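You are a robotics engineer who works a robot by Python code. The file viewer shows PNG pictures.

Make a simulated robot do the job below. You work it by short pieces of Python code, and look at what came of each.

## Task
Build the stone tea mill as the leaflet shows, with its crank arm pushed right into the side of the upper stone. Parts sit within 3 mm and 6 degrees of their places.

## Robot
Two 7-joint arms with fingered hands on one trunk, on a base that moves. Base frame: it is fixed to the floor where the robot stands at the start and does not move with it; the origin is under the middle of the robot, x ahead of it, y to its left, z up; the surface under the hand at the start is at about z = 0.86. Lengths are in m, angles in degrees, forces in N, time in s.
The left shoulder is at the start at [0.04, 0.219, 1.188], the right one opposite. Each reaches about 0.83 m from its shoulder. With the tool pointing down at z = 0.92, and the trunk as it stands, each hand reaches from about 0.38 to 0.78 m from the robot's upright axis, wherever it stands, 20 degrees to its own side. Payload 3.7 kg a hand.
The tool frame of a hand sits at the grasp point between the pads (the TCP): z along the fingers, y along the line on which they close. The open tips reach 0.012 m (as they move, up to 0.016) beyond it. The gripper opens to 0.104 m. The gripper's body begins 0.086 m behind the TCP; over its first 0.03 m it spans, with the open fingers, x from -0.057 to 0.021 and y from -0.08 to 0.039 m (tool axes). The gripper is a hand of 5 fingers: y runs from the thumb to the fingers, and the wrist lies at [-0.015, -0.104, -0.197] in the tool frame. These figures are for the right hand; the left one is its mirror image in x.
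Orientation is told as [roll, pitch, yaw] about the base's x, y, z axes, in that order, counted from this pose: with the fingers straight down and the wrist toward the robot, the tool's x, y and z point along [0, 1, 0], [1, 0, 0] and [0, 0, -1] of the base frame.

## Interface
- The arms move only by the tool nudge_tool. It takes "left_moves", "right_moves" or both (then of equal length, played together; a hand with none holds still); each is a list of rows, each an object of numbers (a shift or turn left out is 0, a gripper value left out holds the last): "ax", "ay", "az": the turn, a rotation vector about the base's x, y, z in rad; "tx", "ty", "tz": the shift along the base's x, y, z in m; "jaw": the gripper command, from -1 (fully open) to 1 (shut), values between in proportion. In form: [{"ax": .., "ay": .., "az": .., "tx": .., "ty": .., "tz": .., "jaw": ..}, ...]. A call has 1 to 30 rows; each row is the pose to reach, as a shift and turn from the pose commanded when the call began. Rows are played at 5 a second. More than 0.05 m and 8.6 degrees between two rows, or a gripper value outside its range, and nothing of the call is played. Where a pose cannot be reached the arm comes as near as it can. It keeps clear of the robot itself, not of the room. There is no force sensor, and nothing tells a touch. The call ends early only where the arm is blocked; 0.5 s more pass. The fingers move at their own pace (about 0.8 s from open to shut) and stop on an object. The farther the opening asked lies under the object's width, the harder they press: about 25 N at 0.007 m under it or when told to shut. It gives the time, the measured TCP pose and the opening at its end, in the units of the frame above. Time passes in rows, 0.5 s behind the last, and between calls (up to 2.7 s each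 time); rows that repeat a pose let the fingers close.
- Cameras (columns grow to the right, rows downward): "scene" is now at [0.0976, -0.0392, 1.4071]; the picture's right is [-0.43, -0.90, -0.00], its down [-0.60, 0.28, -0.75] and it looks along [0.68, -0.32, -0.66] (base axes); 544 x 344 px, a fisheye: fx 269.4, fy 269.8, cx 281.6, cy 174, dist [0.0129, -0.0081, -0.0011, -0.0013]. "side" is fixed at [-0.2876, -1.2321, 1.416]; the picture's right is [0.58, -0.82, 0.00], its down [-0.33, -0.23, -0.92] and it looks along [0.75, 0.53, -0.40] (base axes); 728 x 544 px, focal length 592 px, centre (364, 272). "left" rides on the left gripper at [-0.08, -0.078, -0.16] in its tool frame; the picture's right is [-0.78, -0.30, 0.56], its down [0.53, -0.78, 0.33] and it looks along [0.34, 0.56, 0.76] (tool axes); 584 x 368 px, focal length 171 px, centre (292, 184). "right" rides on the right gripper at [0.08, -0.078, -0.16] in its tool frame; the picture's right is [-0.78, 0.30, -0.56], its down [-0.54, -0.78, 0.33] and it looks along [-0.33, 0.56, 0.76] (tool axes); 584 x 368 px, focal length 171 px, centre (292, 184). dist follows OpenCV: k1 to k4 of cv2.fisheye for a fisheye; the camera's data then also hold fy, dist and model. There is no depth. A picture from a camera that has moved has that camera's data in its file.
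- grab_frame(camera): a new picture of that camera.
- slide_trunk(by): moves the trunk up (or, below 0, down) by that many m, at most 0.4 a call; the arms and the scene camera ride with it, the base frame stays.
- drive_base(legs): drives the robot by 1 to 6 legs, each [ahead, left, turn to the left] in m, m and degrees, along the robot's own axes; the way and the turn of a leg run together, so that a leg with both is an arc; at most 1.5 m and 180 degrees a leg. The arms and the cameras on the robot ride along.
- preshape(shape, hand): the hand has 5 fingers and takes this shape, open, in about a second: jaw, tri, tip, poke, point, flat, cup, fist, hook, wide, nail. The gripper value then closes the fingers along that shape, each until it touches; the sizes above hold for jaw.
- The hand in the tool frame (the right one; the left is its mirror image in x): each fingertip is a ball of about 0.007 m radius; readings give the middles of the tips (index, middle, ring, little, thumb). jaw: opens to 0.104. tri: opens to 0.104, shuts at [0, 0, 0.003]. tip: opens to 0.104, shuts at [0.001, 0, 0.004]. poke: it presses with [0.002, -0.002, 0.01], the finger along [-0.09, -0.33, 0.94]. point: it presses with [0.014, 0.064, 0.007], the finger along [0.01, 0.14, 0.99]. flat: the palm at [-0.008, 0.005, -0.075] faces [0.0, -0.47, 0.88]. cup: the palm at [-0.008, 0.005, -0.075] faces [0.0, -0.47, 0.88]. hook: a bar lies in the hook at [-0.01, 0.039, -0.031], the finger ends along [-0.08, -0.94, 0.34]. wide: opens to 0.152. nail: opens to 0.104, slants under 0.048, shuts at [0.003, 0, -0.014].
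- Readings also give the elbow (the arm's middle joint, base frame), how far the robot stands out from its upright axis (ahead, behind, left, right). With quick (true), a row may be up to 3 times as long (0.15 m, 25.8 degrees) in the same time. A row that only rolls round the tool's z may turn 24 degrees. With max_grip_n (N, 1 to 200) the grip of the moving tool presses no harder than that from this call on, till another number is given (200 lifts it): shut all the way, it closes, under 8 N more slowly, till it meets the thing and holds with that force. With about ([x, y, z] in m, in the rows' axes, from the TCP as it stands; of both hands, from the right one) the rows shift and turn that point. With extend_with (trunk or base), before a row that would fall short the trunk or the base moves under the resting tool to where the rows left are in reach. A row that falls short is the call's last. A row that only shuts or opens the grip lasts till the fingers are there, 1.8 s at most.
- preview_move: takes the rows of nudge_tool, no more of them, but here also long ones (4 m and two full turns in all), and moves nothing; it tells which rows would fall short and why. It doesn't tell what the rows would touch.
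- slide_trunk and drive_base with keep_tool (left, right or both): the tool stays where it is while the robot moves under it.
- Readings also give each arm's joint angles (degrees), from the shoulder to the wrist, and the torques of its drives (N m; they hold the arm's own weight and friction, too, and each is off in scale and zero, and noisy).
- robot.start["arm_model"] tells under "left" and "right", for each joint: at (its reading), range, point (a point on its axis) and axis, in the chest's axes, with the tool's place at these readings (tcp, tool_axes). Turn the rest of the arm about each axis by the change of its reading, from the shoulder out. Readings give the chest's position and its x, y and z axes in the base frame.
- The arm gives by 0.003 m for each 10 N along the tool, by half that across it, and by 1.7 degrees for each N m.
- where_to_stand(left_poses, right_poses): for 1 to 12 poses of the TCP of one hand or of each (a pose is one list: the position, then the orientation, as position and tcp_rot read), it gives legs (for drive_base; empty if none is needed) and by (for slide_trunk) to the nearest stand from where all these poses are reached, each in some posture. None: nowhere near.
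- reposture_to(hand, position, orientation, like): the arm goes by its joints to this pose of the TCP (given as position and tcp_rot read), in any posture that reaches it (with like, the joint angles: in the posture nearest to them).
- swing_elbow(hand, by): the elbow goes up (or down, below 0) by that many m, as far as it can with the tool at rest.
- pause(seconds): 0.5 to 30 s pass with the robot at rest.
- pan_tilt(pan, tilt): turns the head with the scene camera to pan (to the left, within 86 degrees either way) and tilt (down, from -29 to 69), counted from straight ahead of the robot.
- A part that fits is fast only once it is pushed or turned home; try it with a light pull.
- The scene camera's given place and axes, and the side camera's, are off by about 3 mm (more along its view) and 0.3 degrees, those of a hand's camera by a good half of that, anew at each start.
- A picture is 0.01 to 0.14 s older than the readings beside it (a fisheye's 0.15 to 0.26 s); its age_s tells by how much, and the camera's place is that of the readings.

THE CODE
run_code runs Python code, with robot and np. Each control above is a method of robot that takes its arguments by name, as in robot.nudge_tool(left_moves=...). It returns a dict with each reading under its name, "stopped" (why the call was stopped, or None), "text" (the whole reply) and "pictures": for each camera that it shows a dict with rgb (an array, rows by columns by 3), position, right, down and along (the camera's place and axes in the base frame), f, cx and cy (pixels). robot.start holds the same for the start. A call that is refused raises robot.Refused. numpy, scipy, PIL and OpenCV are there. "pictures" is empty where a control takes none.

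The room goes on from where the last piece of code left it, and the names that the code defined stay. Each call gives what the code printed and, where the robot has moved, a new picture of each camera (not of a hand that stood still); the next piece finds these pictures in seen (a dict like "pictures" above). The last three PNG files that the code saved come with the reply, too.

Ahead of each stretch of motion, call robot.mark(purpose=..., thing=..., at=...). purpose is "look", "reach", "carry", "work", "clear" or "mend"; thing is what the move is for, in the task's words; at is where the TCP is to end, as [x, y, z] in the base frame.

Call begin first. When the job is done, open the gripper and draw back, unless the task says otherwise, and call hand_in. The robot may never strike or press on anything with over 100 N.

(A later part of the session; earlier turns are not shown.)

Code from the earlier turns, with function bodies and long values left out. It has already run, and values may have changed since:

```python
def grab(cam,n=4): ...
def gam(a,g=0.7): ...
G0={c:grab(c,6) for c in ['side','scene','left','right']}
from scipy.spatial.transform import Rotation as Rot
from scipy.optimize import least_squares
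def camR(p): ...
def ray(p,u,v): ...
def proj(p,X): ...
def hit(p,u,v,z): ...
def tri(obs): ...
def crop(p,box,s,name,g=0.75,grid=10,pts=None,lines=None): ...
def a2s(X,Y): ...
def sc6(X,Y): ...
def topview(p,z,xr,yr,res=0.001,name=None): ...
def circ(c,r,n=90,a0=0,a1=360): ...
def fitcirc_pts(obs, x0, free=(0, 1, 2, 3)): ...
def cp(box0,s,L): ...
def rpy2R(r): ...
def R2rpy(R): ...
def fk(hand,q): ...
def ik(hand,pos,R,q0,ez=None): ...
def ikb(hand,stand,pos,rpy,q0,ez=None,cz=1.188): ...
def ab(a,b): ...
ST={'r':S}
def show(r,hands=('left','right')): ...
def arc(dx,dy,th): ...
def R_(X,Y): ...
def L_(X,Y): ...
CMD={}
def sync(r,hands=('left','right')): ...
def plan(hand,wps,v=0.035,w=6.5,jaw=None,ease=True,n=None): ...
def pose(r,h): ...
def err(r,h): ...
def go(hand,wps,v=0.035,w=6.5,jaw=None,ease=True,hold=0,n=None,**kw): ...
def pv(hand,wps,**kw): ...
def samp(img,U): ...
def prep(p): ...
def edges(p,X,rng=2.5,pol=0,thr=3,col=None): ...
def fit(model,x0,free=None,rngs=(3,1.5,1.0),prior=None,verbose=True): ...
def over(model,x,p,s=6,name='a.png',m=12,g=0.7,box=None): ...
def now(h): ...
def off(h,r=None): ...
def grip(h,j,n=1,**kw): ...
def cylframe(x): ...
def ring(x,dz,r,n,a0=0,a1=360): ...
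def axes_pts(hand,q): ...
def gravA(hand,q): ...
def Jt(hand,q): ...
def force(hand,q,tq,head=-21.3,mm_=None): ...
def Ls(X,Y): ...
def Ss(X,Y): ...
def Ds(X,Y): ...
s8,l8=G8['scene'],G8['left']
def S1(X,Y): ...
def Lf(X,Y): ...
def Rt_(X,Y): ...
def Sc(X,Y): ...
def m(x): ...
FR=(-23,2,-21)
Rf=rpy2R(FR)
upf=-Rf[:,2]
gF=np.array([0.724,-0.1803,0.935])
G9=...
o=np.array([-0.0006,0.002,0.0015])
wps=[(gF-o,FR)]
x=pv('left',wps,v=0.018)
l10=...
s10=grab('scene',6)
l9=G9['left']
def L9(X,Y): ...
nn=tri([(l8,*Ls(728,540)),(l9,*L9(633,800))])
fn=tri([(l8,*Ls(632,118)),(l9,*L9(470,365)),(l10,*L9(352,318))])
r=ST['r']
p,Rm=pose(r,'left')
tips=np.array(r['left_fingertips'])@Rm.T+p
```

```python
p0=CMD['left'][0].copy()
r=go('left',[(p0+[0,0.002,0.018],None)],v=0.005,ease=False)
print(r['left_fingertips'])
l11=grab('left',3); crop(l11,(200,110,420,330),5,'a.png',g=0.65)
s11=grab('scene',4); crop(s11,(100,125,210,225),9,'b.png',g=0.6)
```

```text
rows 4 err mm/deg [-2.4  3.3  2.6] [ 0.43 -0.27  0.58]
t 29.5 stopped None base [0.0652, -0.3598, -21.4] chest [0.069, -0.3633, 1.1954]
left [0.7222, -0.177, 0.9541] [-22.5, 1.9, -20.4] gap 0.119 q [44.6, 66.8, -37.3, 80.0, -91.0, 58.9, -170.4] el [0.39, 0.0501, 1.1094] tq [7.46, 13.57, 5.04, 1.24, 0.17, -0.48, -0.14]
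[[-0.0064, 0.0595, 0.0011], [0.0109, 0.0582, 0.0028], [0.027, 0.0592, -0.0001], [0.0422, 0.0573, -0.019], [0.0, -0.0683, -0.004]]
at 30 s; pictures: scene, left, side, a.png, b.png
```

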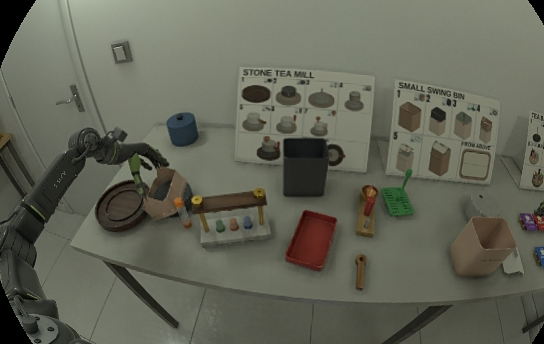

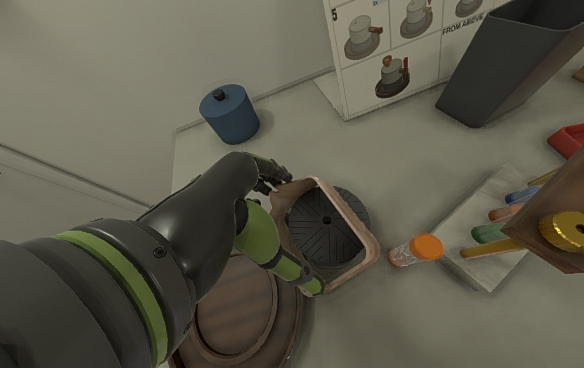

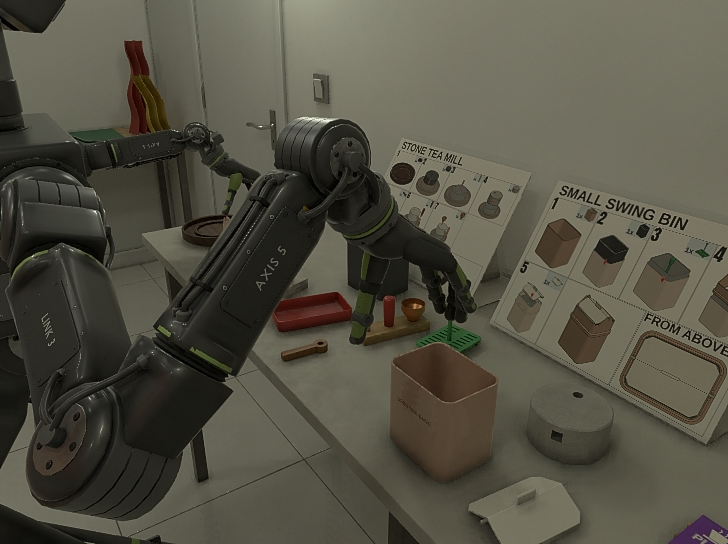

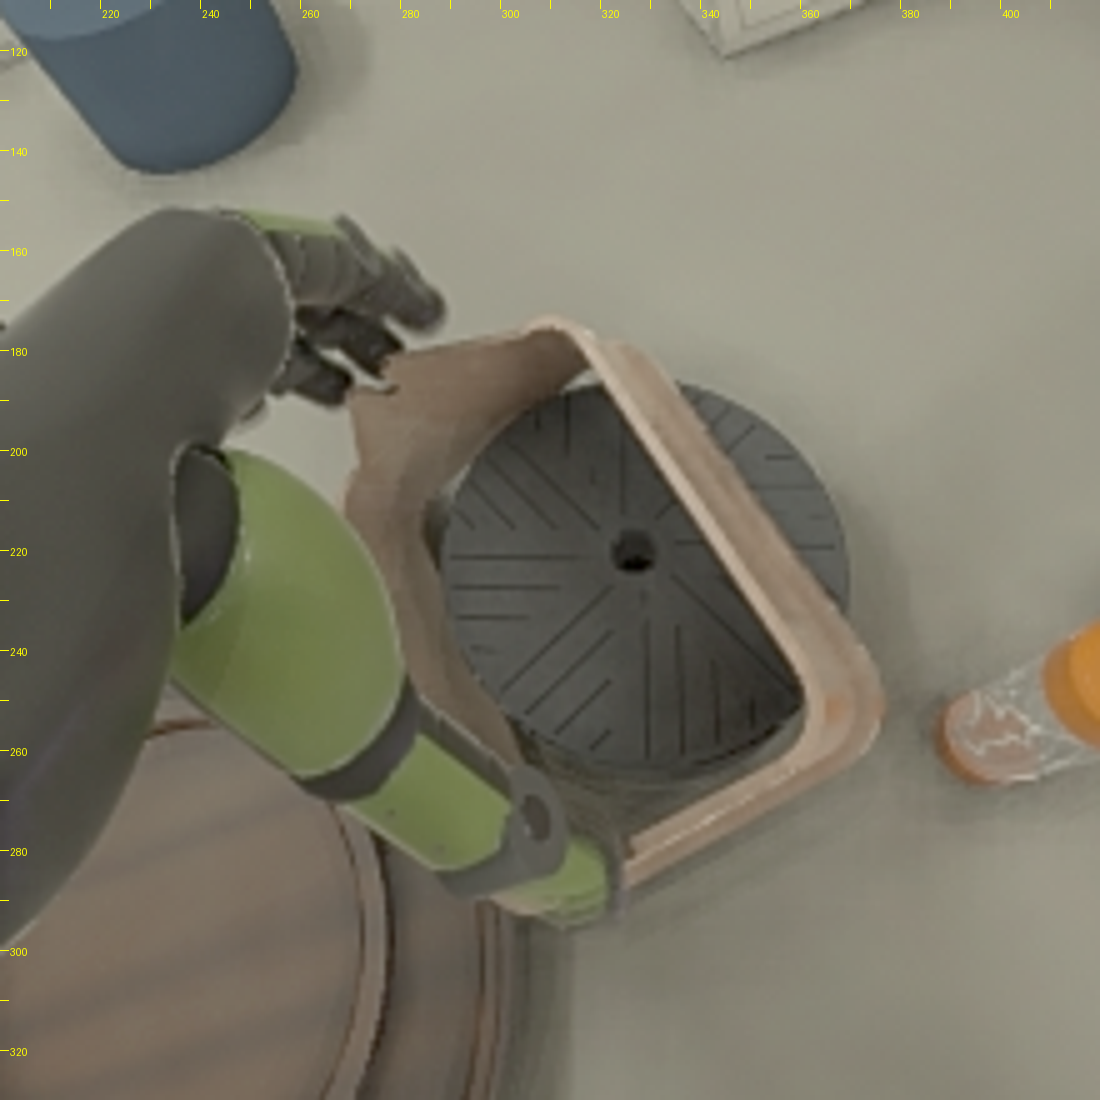

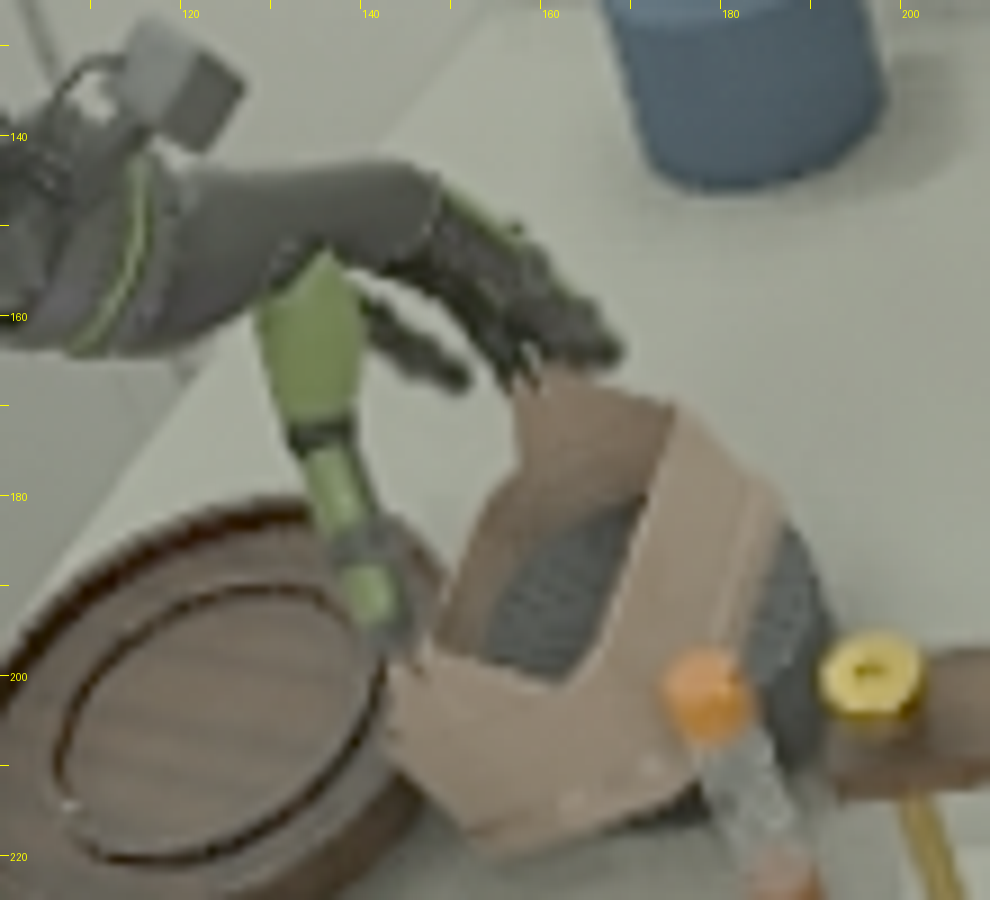

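```python
robot.mark(purpose='mend',thing='pink frame lying over the lower stone',at=[0.775,-0.195,0.937])
p0=CMD['left'][0].copy()
rows,end=plan('left',[(p0+[0.0,0.002,0.006],None),((0.758,-0.178,0.992),(-23,2,-18))],v=0.015,jaw=-1)
rows=[{'jaw':-1.0}]+rows
r=robot.nudge_tool(left_moves=rows); CMD['left']=end; ST['r']=r; show(r,('left',))
r=robot.preshape(shape='tri',hand='left'); ST['r']=r; print(r['left_fingertips'],r['left_finger_gap'],err(r,'left'))
G12={c:grab(c,4) for c in ['scene','left']}
crop(G12['left'],(230,130,430,330),5.5,'a.png',g=0.65)
crop(G12['scene'],(100,125,210,225),9,'b.png',g=0.6)
```

```text
t 33.2 stopped None base [0.0652, -0.3598, -21.3] chest [0.0691, -0.3633, 1.1954]
left [0.7571, -0.1737, 0.9933] [-22.5, 2.2, -17.3] gap 0.1519 q [54.7, 62.0, -37.9, 71.8, -94.8, 66.1, -169.6] el [0.4177, 0.0316, 1.1155] tq [7.74, 10.61, 4.39, 1.81, 0.31, -0.63, -0.15]
[[-0.0089, 0.0597, 0.0022], [0.0092, 0.0604, 0.0032], [0.0244, -0.0066, -0.0494], [0.0362, -0.0079, -0.0565], [-0.0019, -0.0596, 0.0011]] 0.096 (array([-0.9,  4.3,  1. ]), array([0.54, 0.04, 0.78]))
at 34 s; pictures: scene, left, side, a.png, b.png
```

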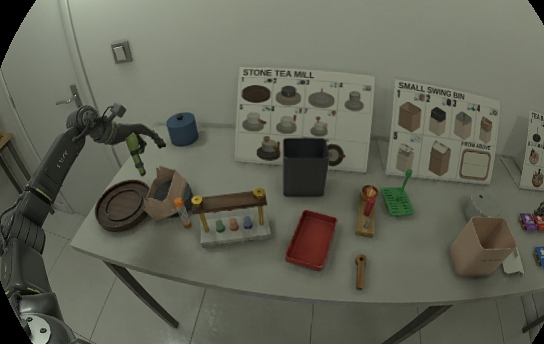

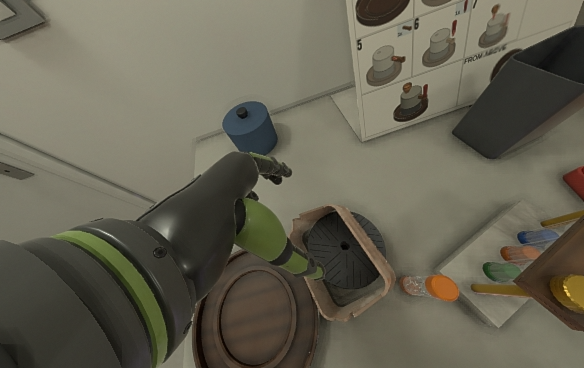

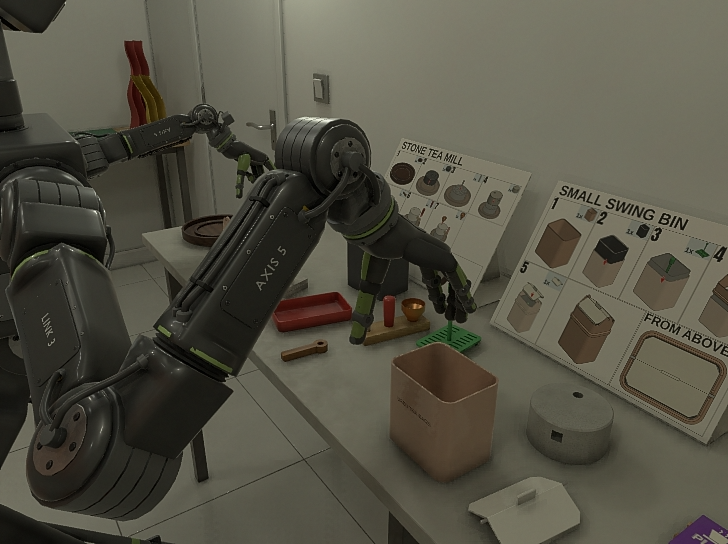

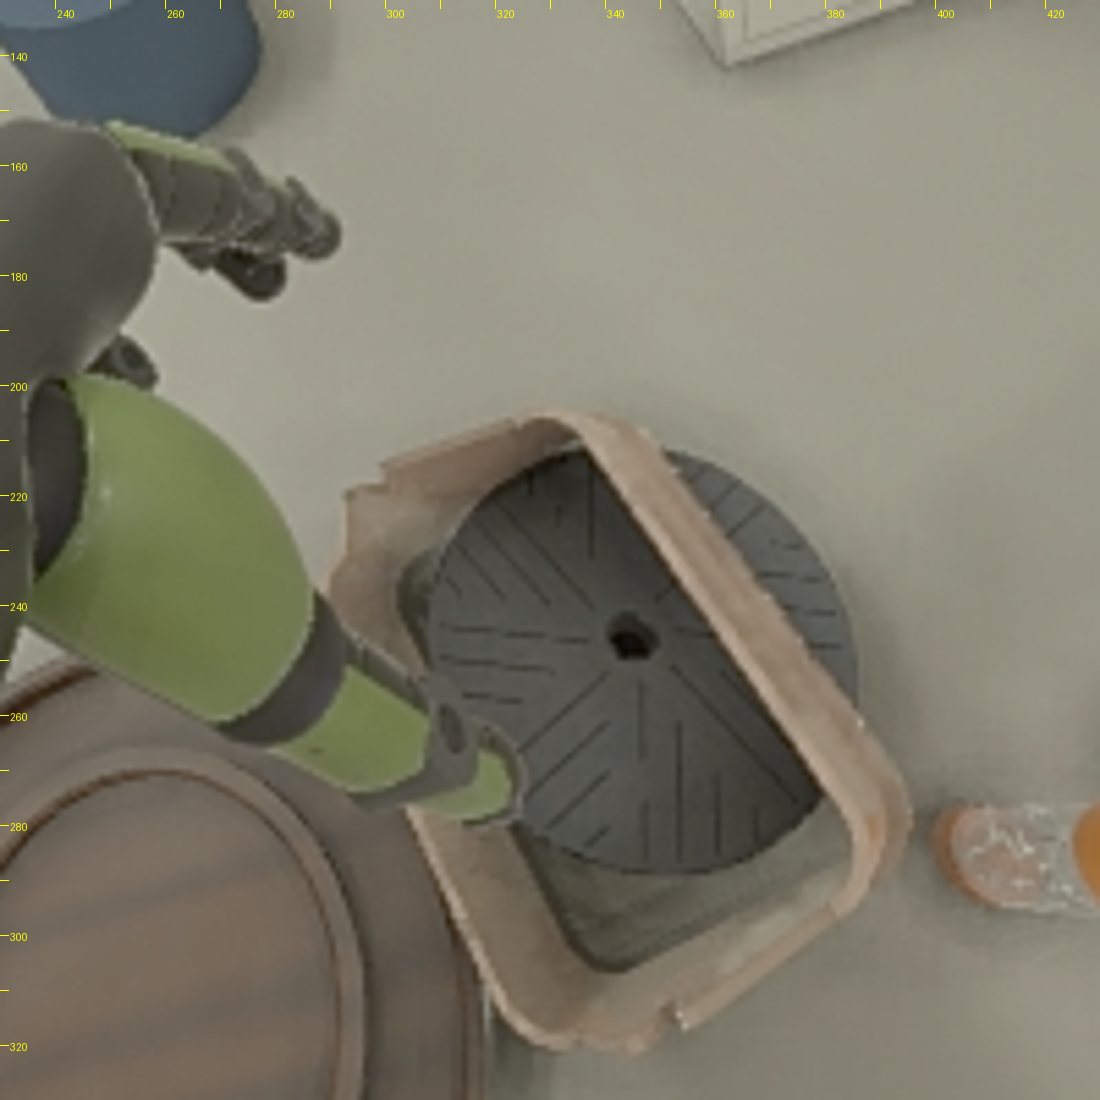

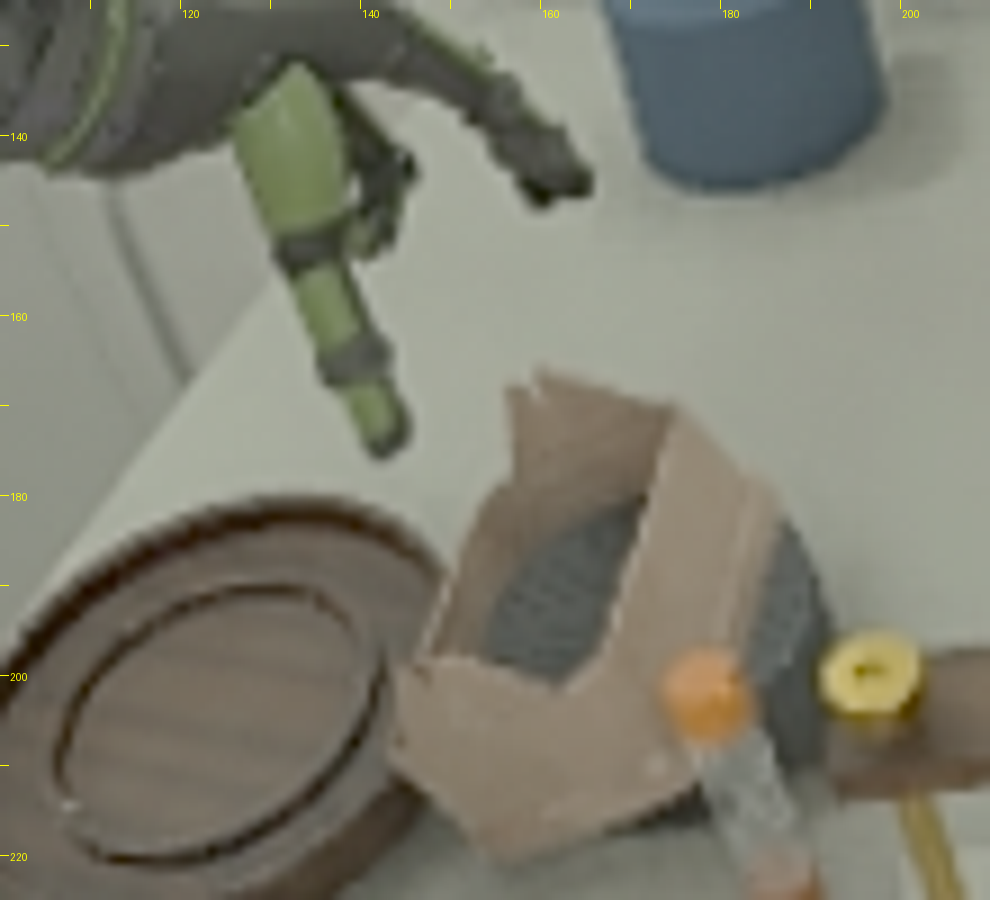

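```python
l12,s12=G12['left'],G12['scene']
def L12(X,Y): return (230+X/5.5,130+Y/5.5)
def S12(X,Y): return (100+X/9-1.2,125+Y/9+1.3)
print('far tip R',tri([(l12,*L12(383,465)),(s12,*S12(538,367))]))
print('far tip L',tri([(l12,*L12(346,492)),(s12,*S12(506,386))]))
print('near tip R',tri([(l12,*L12(683,1026)),(s12,*S12(432,660))]))
print('near tip L',tri([(l12,*L12(640,1050)),(s12,*S12(392,672))]))
def rrect(L,W,r,z,n=12):
    out=[]
    for (cx,cy,a) in [(L/2-r,W/2-r,0),(-L/2+r,W/2-r,90),(-L/2+r,-W/2+r,180),(L/2-r,-W/2+r,270)]:
        out.append(circ([cx,cy,z],r,n,a,a+90))
    out=np.concatenate(out); return np.r_[out,out[:1]]
def framelines(x,L=0.117,W=0.095,h=0.046,g=0.078):
    Rm=Rot.from_euler('xyz',x[3:6],degrees=True).as_matrix(); c=np.array(x[:3])
    Ls_=[rrect(L,W,0.012,h),rrect(L+0.004,W+0.004,0.014,0)]
    for s in (1,-1): Ls_.append(np.array([[s*L/2,-0.035,h],[s*L/2,-0.006,g],[s*L/2,0.006,g],[s*L/2,0.035,h]]))
    return [l@Rm.T+c for l in Ls_]
def fpts(x,g=0.078,L=0.116):
    Rm=Rot.from_euler('xyz',x[3:6],degrees=True).as_matrix()
    return np.array([[L/2,-0.006,g],[L/2,0.006,g],[-L/2,-0.006,g],[-L/2,0.006,g],[L/2,-0.035,0.046],[-L/2,-0.035,0.046],[-L/2,0.035,0.046]])@Rm.T+x[:3]
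ol=np.array([L12(383,465),L12(346,492),L12(683,1026),L12(640,1050),L12(520,420),L12(838,912),L12(570,1048)])
os_=np.array([S12(538,367),S12(506,386),S12(432,660),S12(392,672)])
rr=least_squares(lambda x:np.r_[(proj(l12,fpts(x))-ol).ravel(),(proj(s12,fpts(x)[:4])-os_).ravel()],[0.705,-0.195,0.883,-25,-3,-20]); xf=rr.x; print(xf,rr.fun.round(1))
print(fpts(xf))
crop(l12,(230,130,430,330),5.5,'a.png',g=0.65,lines=framelines(xf))
crop(s12,(100,125,210,225),9,'b.png',g=0.6,lines=framelines(xf))
```

```text
far tip R (array([ 0.7698, -0.1797,  0.9554]), array([ 0.  , -0.01, -0.02,  0.02]))
far tip L (array([ 0.7722, -0.1682,  0.9493]), array([-0.11,  0.27,  0.52, -0.36]))
near tip R (array([ 0.6502, -0.159 ,  0.9522]), array([ 0.03, -0.04, -0.14,  0.05]))
near tip L (array([ 0.6514, -0.1495,  0.9498]), array([-0.3 ,  0.39,  1.32, -0.44]))
[  0.7063  -0.1932   0.8845 -22.3054  -1.8122  -9.2027] [ 0.7  1.9  0.6  2.1  0.8 -0.2 -1.4  0.2  1.7  0.7  1.1 -1.7 -1.9 -1.  -1.2 -0.3 -0.7 -1.  -0.5 -1.4  0.8 -1.5]
[[ 0.765  -0.1783  0.9607]
 [ 0.767  -0.1674  0.9562]
 [ 0.6506 -0.1598  0.9571]
 [ 0.6525 -0.1489  0.9525]
 [ 0.7594 -0.2169  0.9421]
 [ 0.6449 -0.1984  0.9385]
 [ 0.6561 -0.1346  0.9119]]
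at 34 s; pictures: a.png, b.png
```

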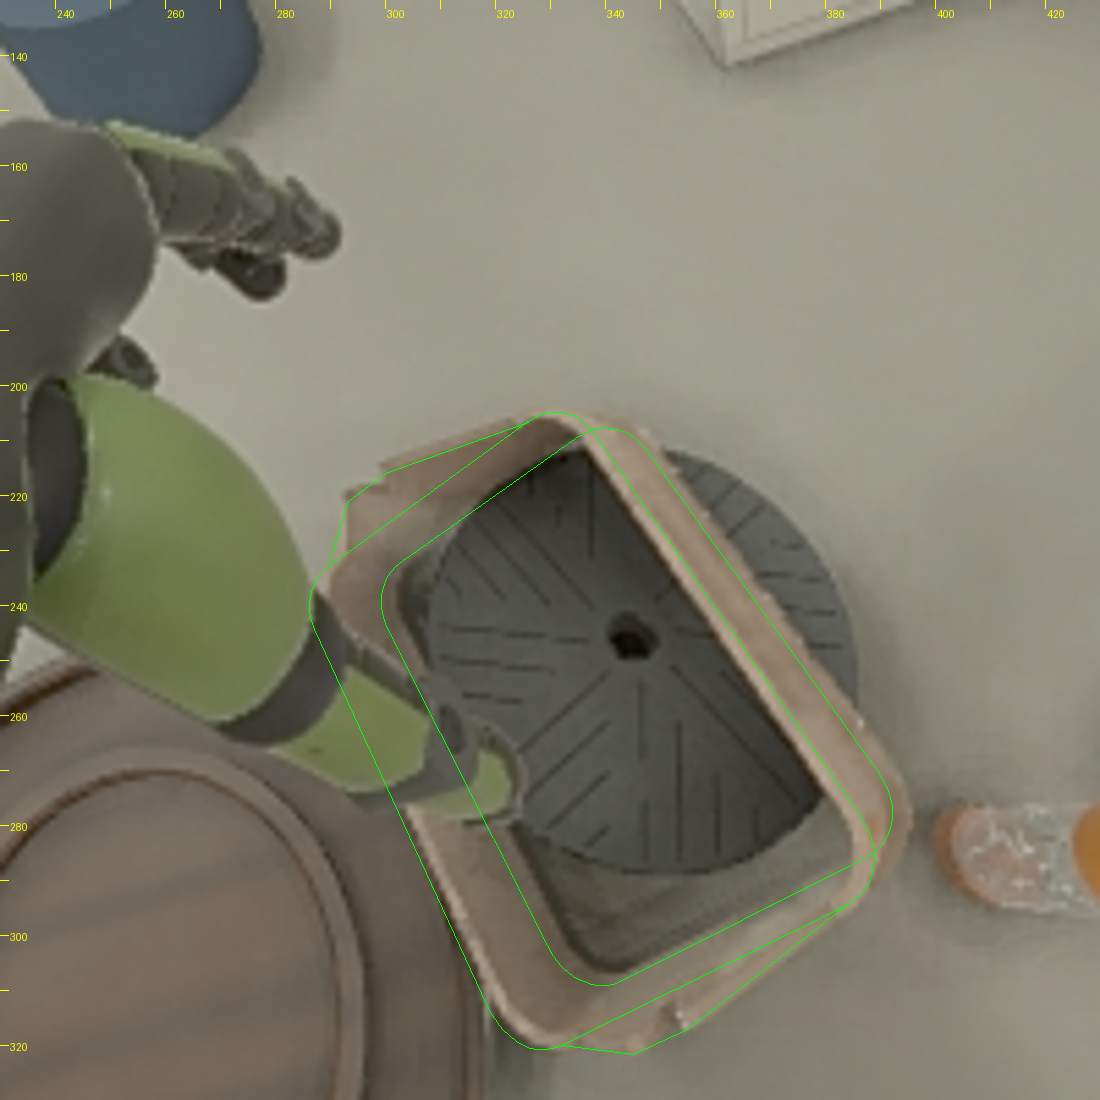

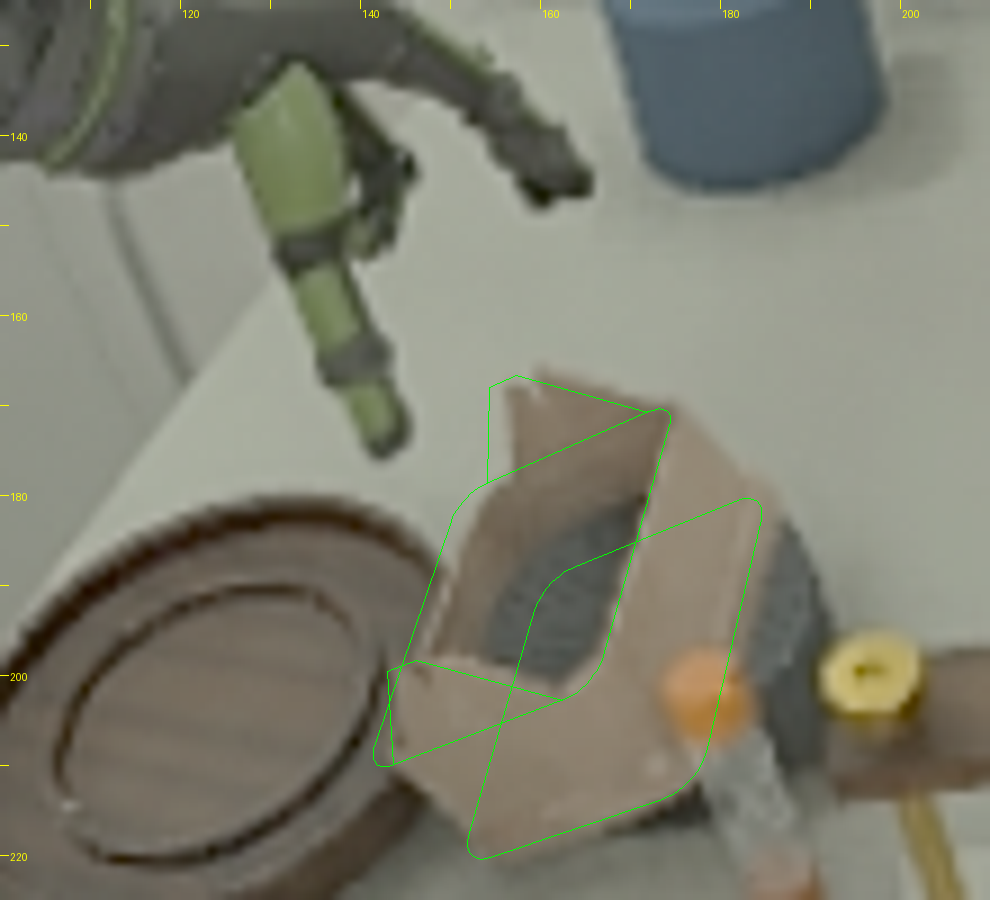

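```python
FR=(-22.5,-1,-9.5); upf=-rpy2R(FR)[:,2]
gF=np.array([0.770,-0.174,0.953])-0.018*upf
o=np.array([-0.001,0.003,0.0015])
rows,end=plan('left',[(gF-o+0.04*upf,FR),(gF-o,FR)],v=0.012,w=4)
for i,r_ in enumerate(rows): r_['jaw']=float(min(0.25,-1+1.25*(i+1)/3))
print(robot.preview_move(left_moves=rows)['text'][:200])
r=robot.nudge_tool(left_moves=rows); CMD['left']=end; ST['r']=r; show(r,('left',)); print(err(r,'left'),r['left_fingertips'])
l13=grab('left',3); crop(l13,(230,130,430,330),5,'a.png',g=0.65)
```

```text
every row is in reach
left fingertips at the last pose, as now bent (base frame): [[0.826, -0.197, 0.939], [0.828, -0.181, 0.931], [0.768, -0.136, 0.975], [0.769, -0.123, 0.977], [0.709, -0.171, 0.936
t 36.9 stopped None base [0.0652, -0.3598, -21.3] chest [0.069, -0.3633, 1.1954]
left [0.7691, -0.1807, 0.9373] [-22.2, -0.9, -8.9] gap 0.0393 q [46.7, 61.9, -39.8, 75.5, -102.8, 52.3, -158.4] el [0.4057, 0.0349, 1.0977] tq [8.87, 12.63, 4.6, 1.53, 0.2, -0.52, -0.2]
(array([-1. ,  3.1,  2.4]), array([0.31, 0.05, 0.6 ])) [[-0.009, 0.0253, 0.004], [0.0088, 0.0255, 0.0044], [0.0249, -0.0071, -0.0562], [0.0366, -0.0101, -0.062], [0.0006, -0.0265, 0.0014]]
at 37 s; pictures: scene, left, side, a.png
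```

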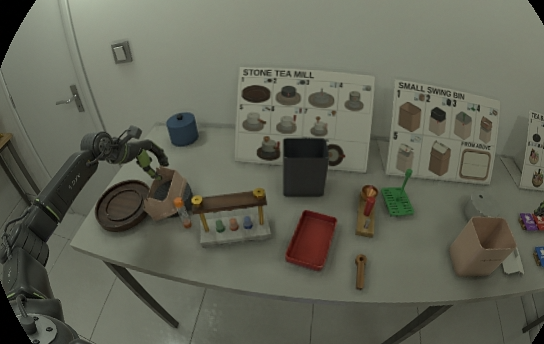

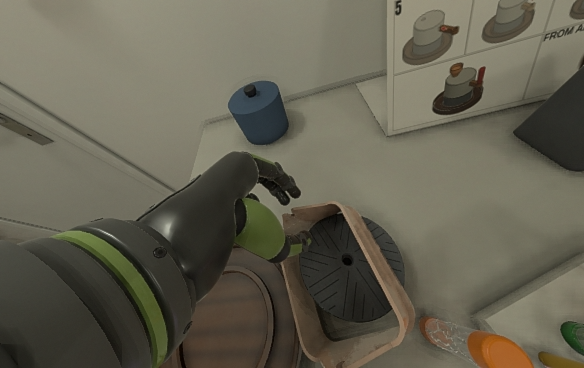

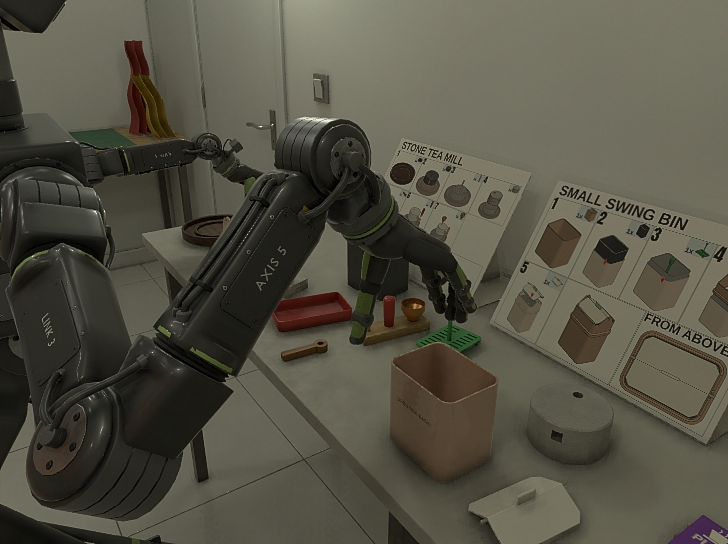

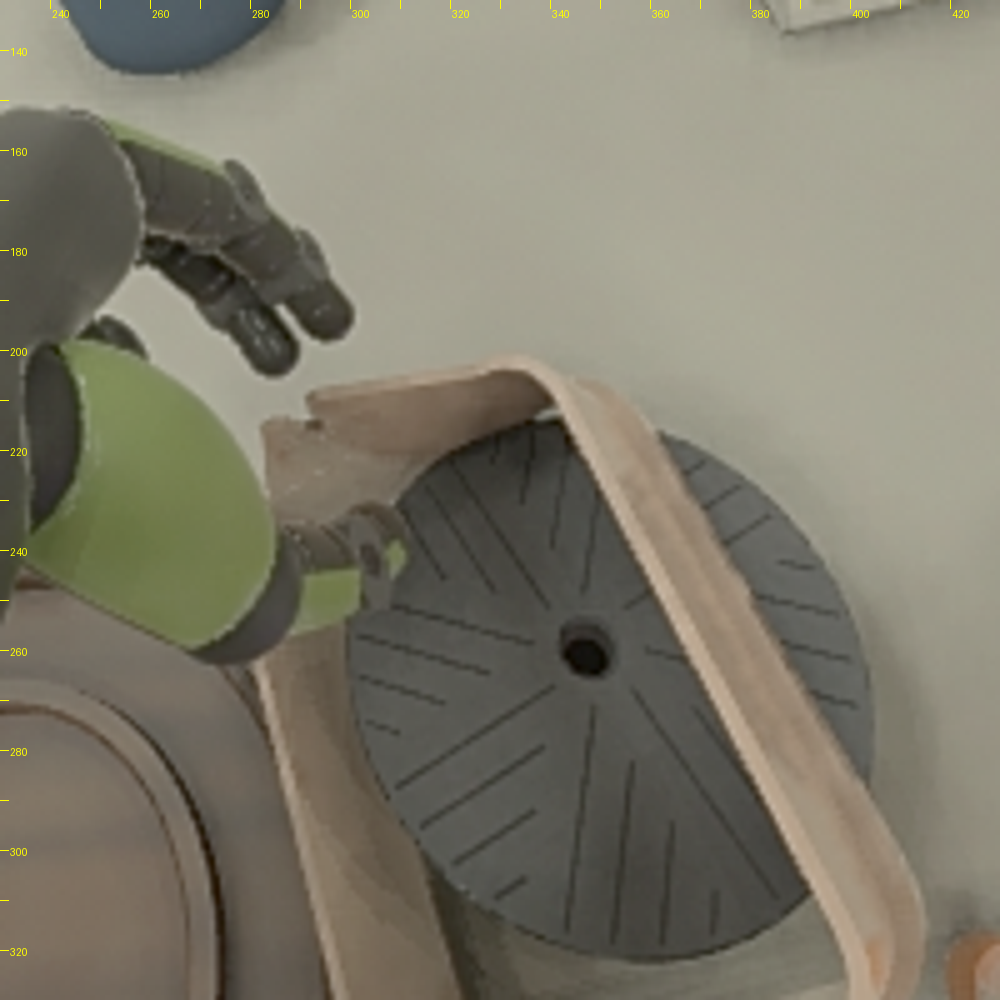

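```python
r=grip('left',1.0,max_grip_n=200)
l14=grab('left',2); crop(l14,(230,130,430,368),4.5,'a.png',g=0.65)
p0=CMD['left'][0].copy()
r=go('left',[(p0+[0,0,0.03],None)],v=0.01,ease=False); print(r['left_fingertips'])
l15=grab('left',2); crop(l15,(230,130,430,368),4.5,'b.png',g=0.65)
s15=grab('scene',3); crop(s15,(100,125,210,225),8,'c.png',g=0.6)
```

```text
err [-0.7  3.6  2.6] [ 0.3  -0.05  0.71]
t 39.2 stopped None base [0.0652, -0.3598, -21.3] chest [0.0692, -0.3633, 1.1954]
left [0.7694, -0.1802, 0.9375] [-22.2, -1.0, -8.8] gap 0.0024 q [46.7, 62.0, -39.8, 75.5, -102.8, 52.3, -158.4] el [0.4013, 0.0364, 1.0924] tq [8.77, 11.06, 4.16, 1.98, 0.48, -0.45, -0.17]
[[-0.0064, 0.0026, 0.003], [0.0097, 0.0017, 0.0023], [0.0241, -0.0073, -0.0623], [0.0356, -0.0077, -0.0666], [-0.0017, -0.0101, 0.0004]]
rows 3 err mm/deg [-2.3  5.4  1.8] [0.41 0.04 0.71]
t 40.3 stopped None base [0.0652, -0.3598, -21.4] chest [0.069, -0.3633, 1.1954]
left [0.7678, -0.1784, 0.9667] [-22.1, -0.9, -8.8] gap 0.0017 q [49.8, 62.9, -39.4, 76.6, -102.5, 56.1, -157.4] el [0.4065, 0.0351, 1.1056] tq [8.64, 10.61, 4.94, 1.54, 0.04, -0.55, -0.01]
[[-0.0071, 0.0021, 0.0032], [0.0081, 0.0013, 0.0024], [0.0243, -0.0051, -0.0655], [0.0364, -0.0059, -0.0705], [-0.0017, -0.0101, 0.0004]]
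at 40 s; pictures: scene, left, side, a.png, b.png, c.png
```

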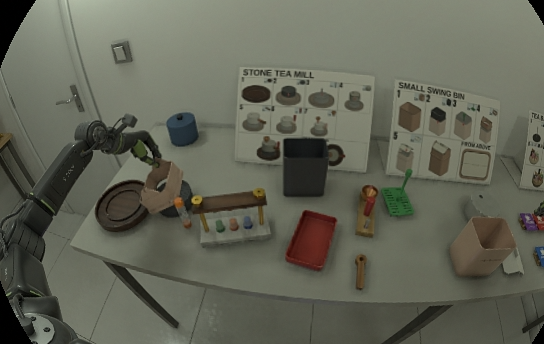

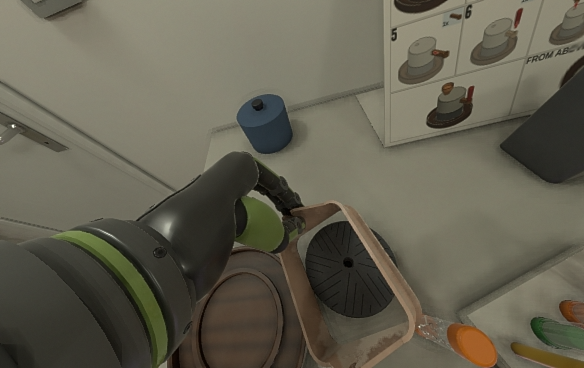

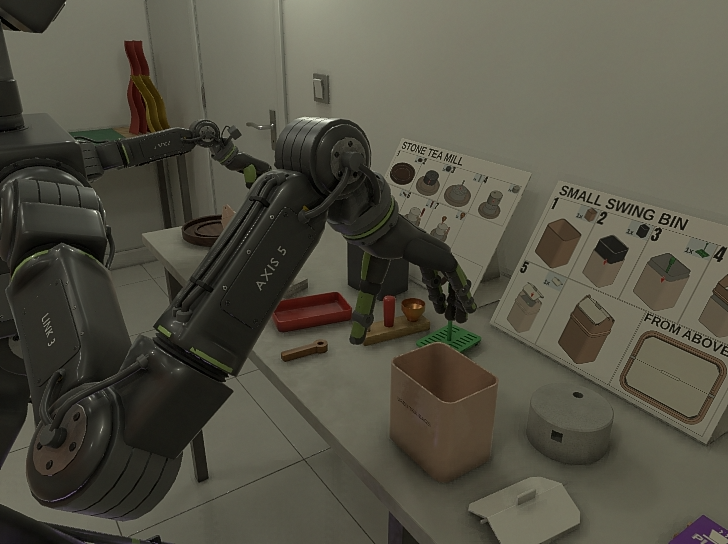

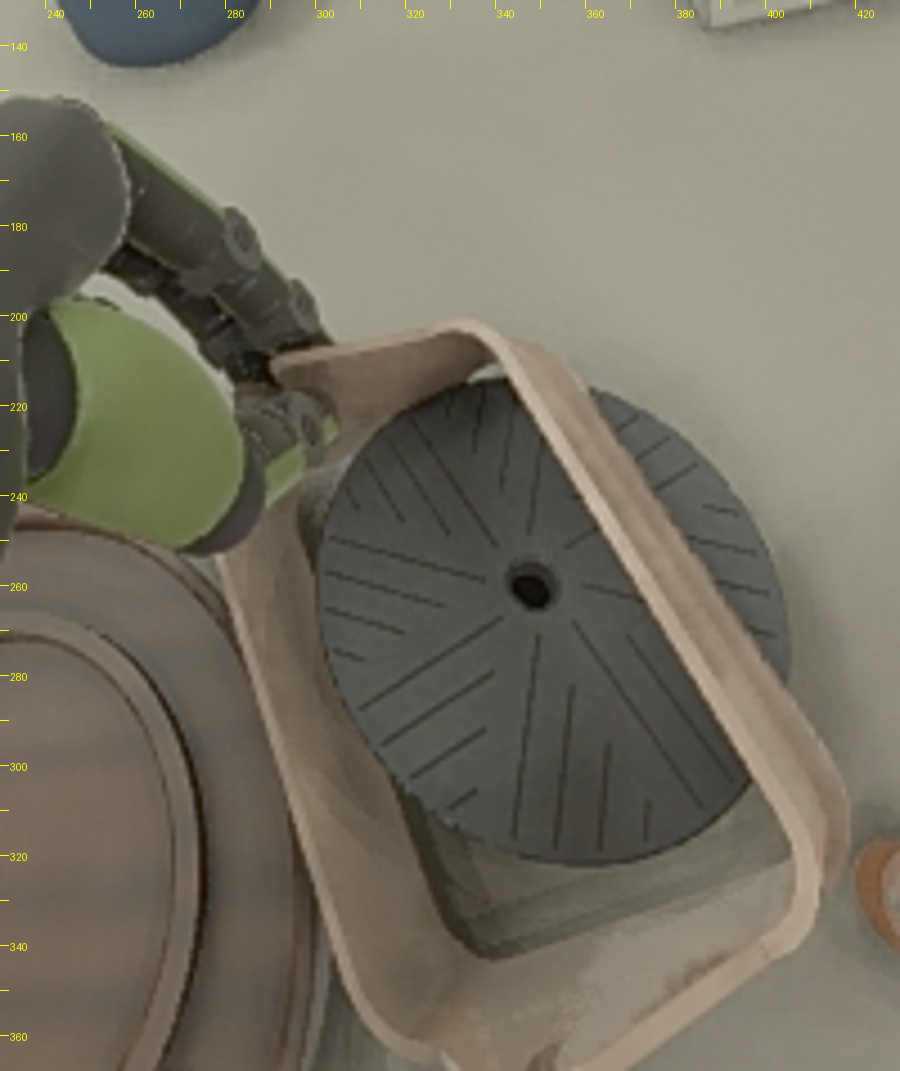

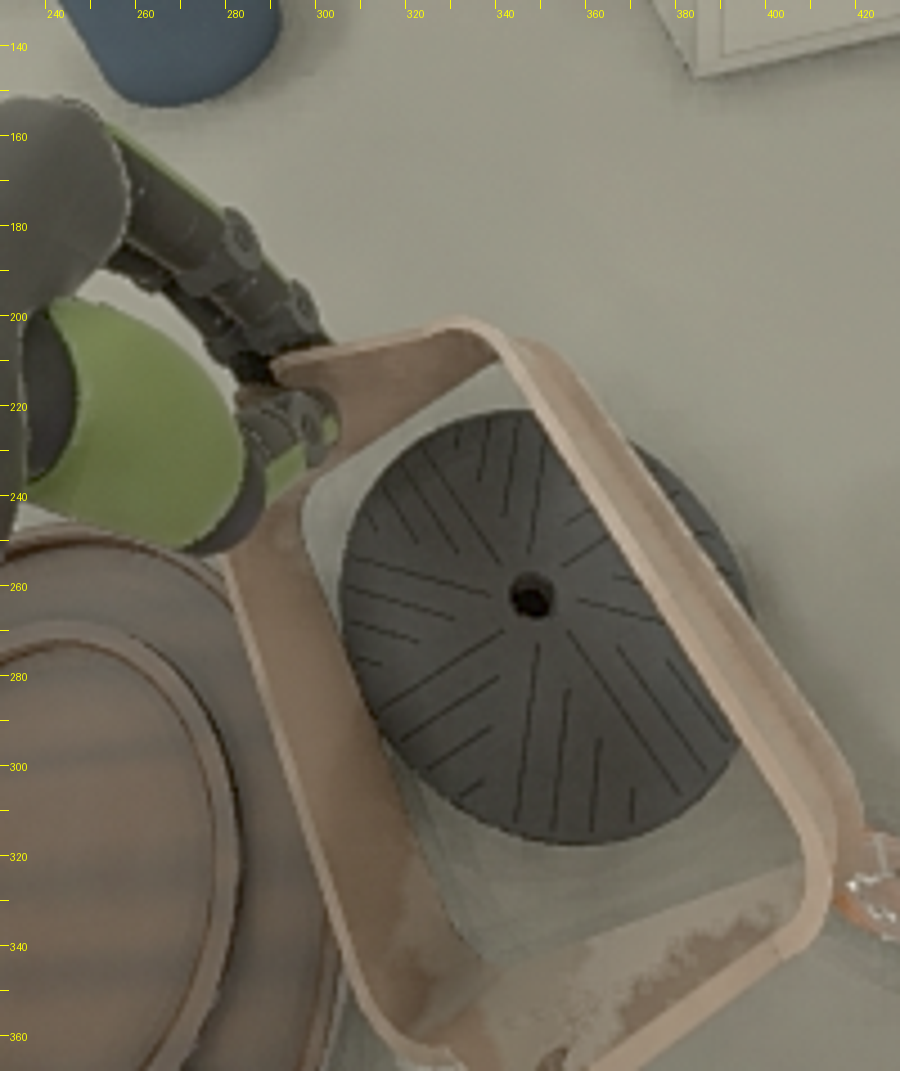

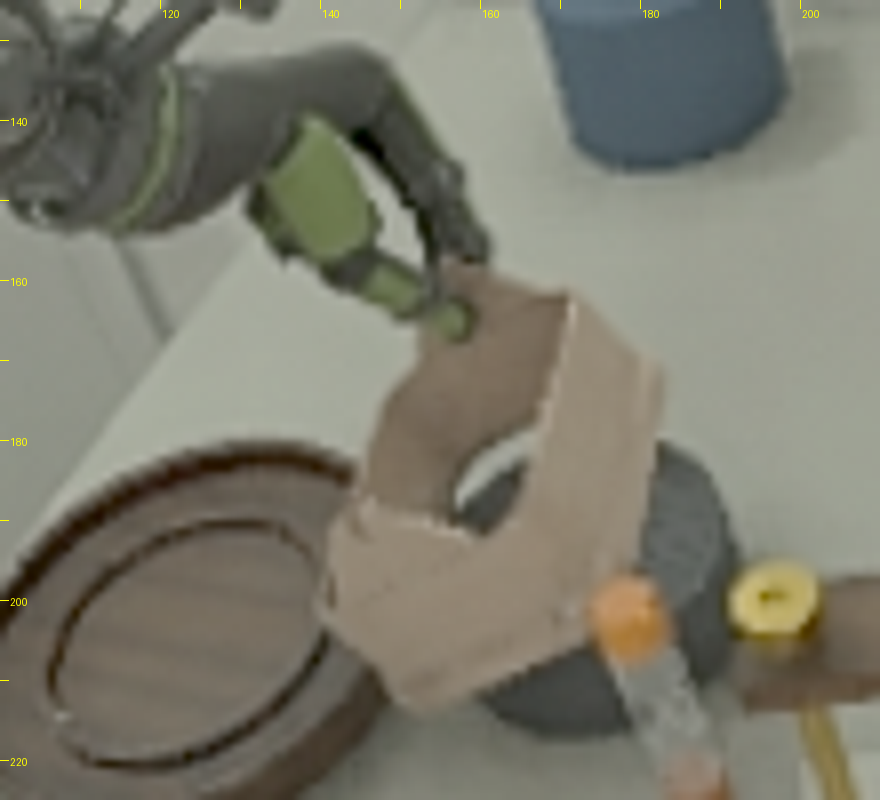

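```python
robot.mark(purpose='mend',thing='pink frame, set aside till its place is free',at=[0.791,-0.435,0.924])
wps=[((0.785,-0.19,0.998),(-10,0,-10)),((0.795,-0.30,0.998),(0,0,-13)),((0.792,-0.425,0.97),(0,0,-15)),((0.792,-0.438,0.934),(0,0,-15))]
x=pv('left',wps,v=0.025,w=5)
if 'every row is in reach' in x['text']:
    r=go('left',wps,v=0.025,w=5)
    l16=grab('left',3); s16=grab('scene',3)
    p,Rm=pose(r,'left'); c=p+Rm@[0,-0.061,0.0605]
    crop(l16,(230,130,450,368),4.5,'a.png',g=0.65,lines=framelines([*c,*r['left_tcp_rot']]))
    crop(s16,(200,110,320,220),9,'b.png',g=0.6)
```

```text
16 every row is in reach
left fingertips at the last pose, as now bent (base frame): [[0.791, -0.44, 0.933], [0.794, -0.425, 0.934], [0.792, -0.408, 1.001], [0.794, -0.396, 1.007], [0.781, -0.431, 0.935]]
rows 16 err mm/deg [-0.6  6.6  2. ] [ 0.14 -0.66  0.8 ]
t 44.7 stopped None base [0.0652, -0.3598, -21.3] chest [0.0682, -0.3659, 1.1909]
left [0.7914, -0.4314, 0.936] [0.3, -0.6, -14.2] gap 0.0019 q [70.8, 22.8, -60.3, 57.6, -139.6, 67.7, -141.6] el [0.4886, -0.1811, 1.1019] tq [12.95, 1.73, 3.37, 2.02, -0.58, -0.41, -0.09]
at 45 s; pictures: scene, left, side, a.png, b.png
```

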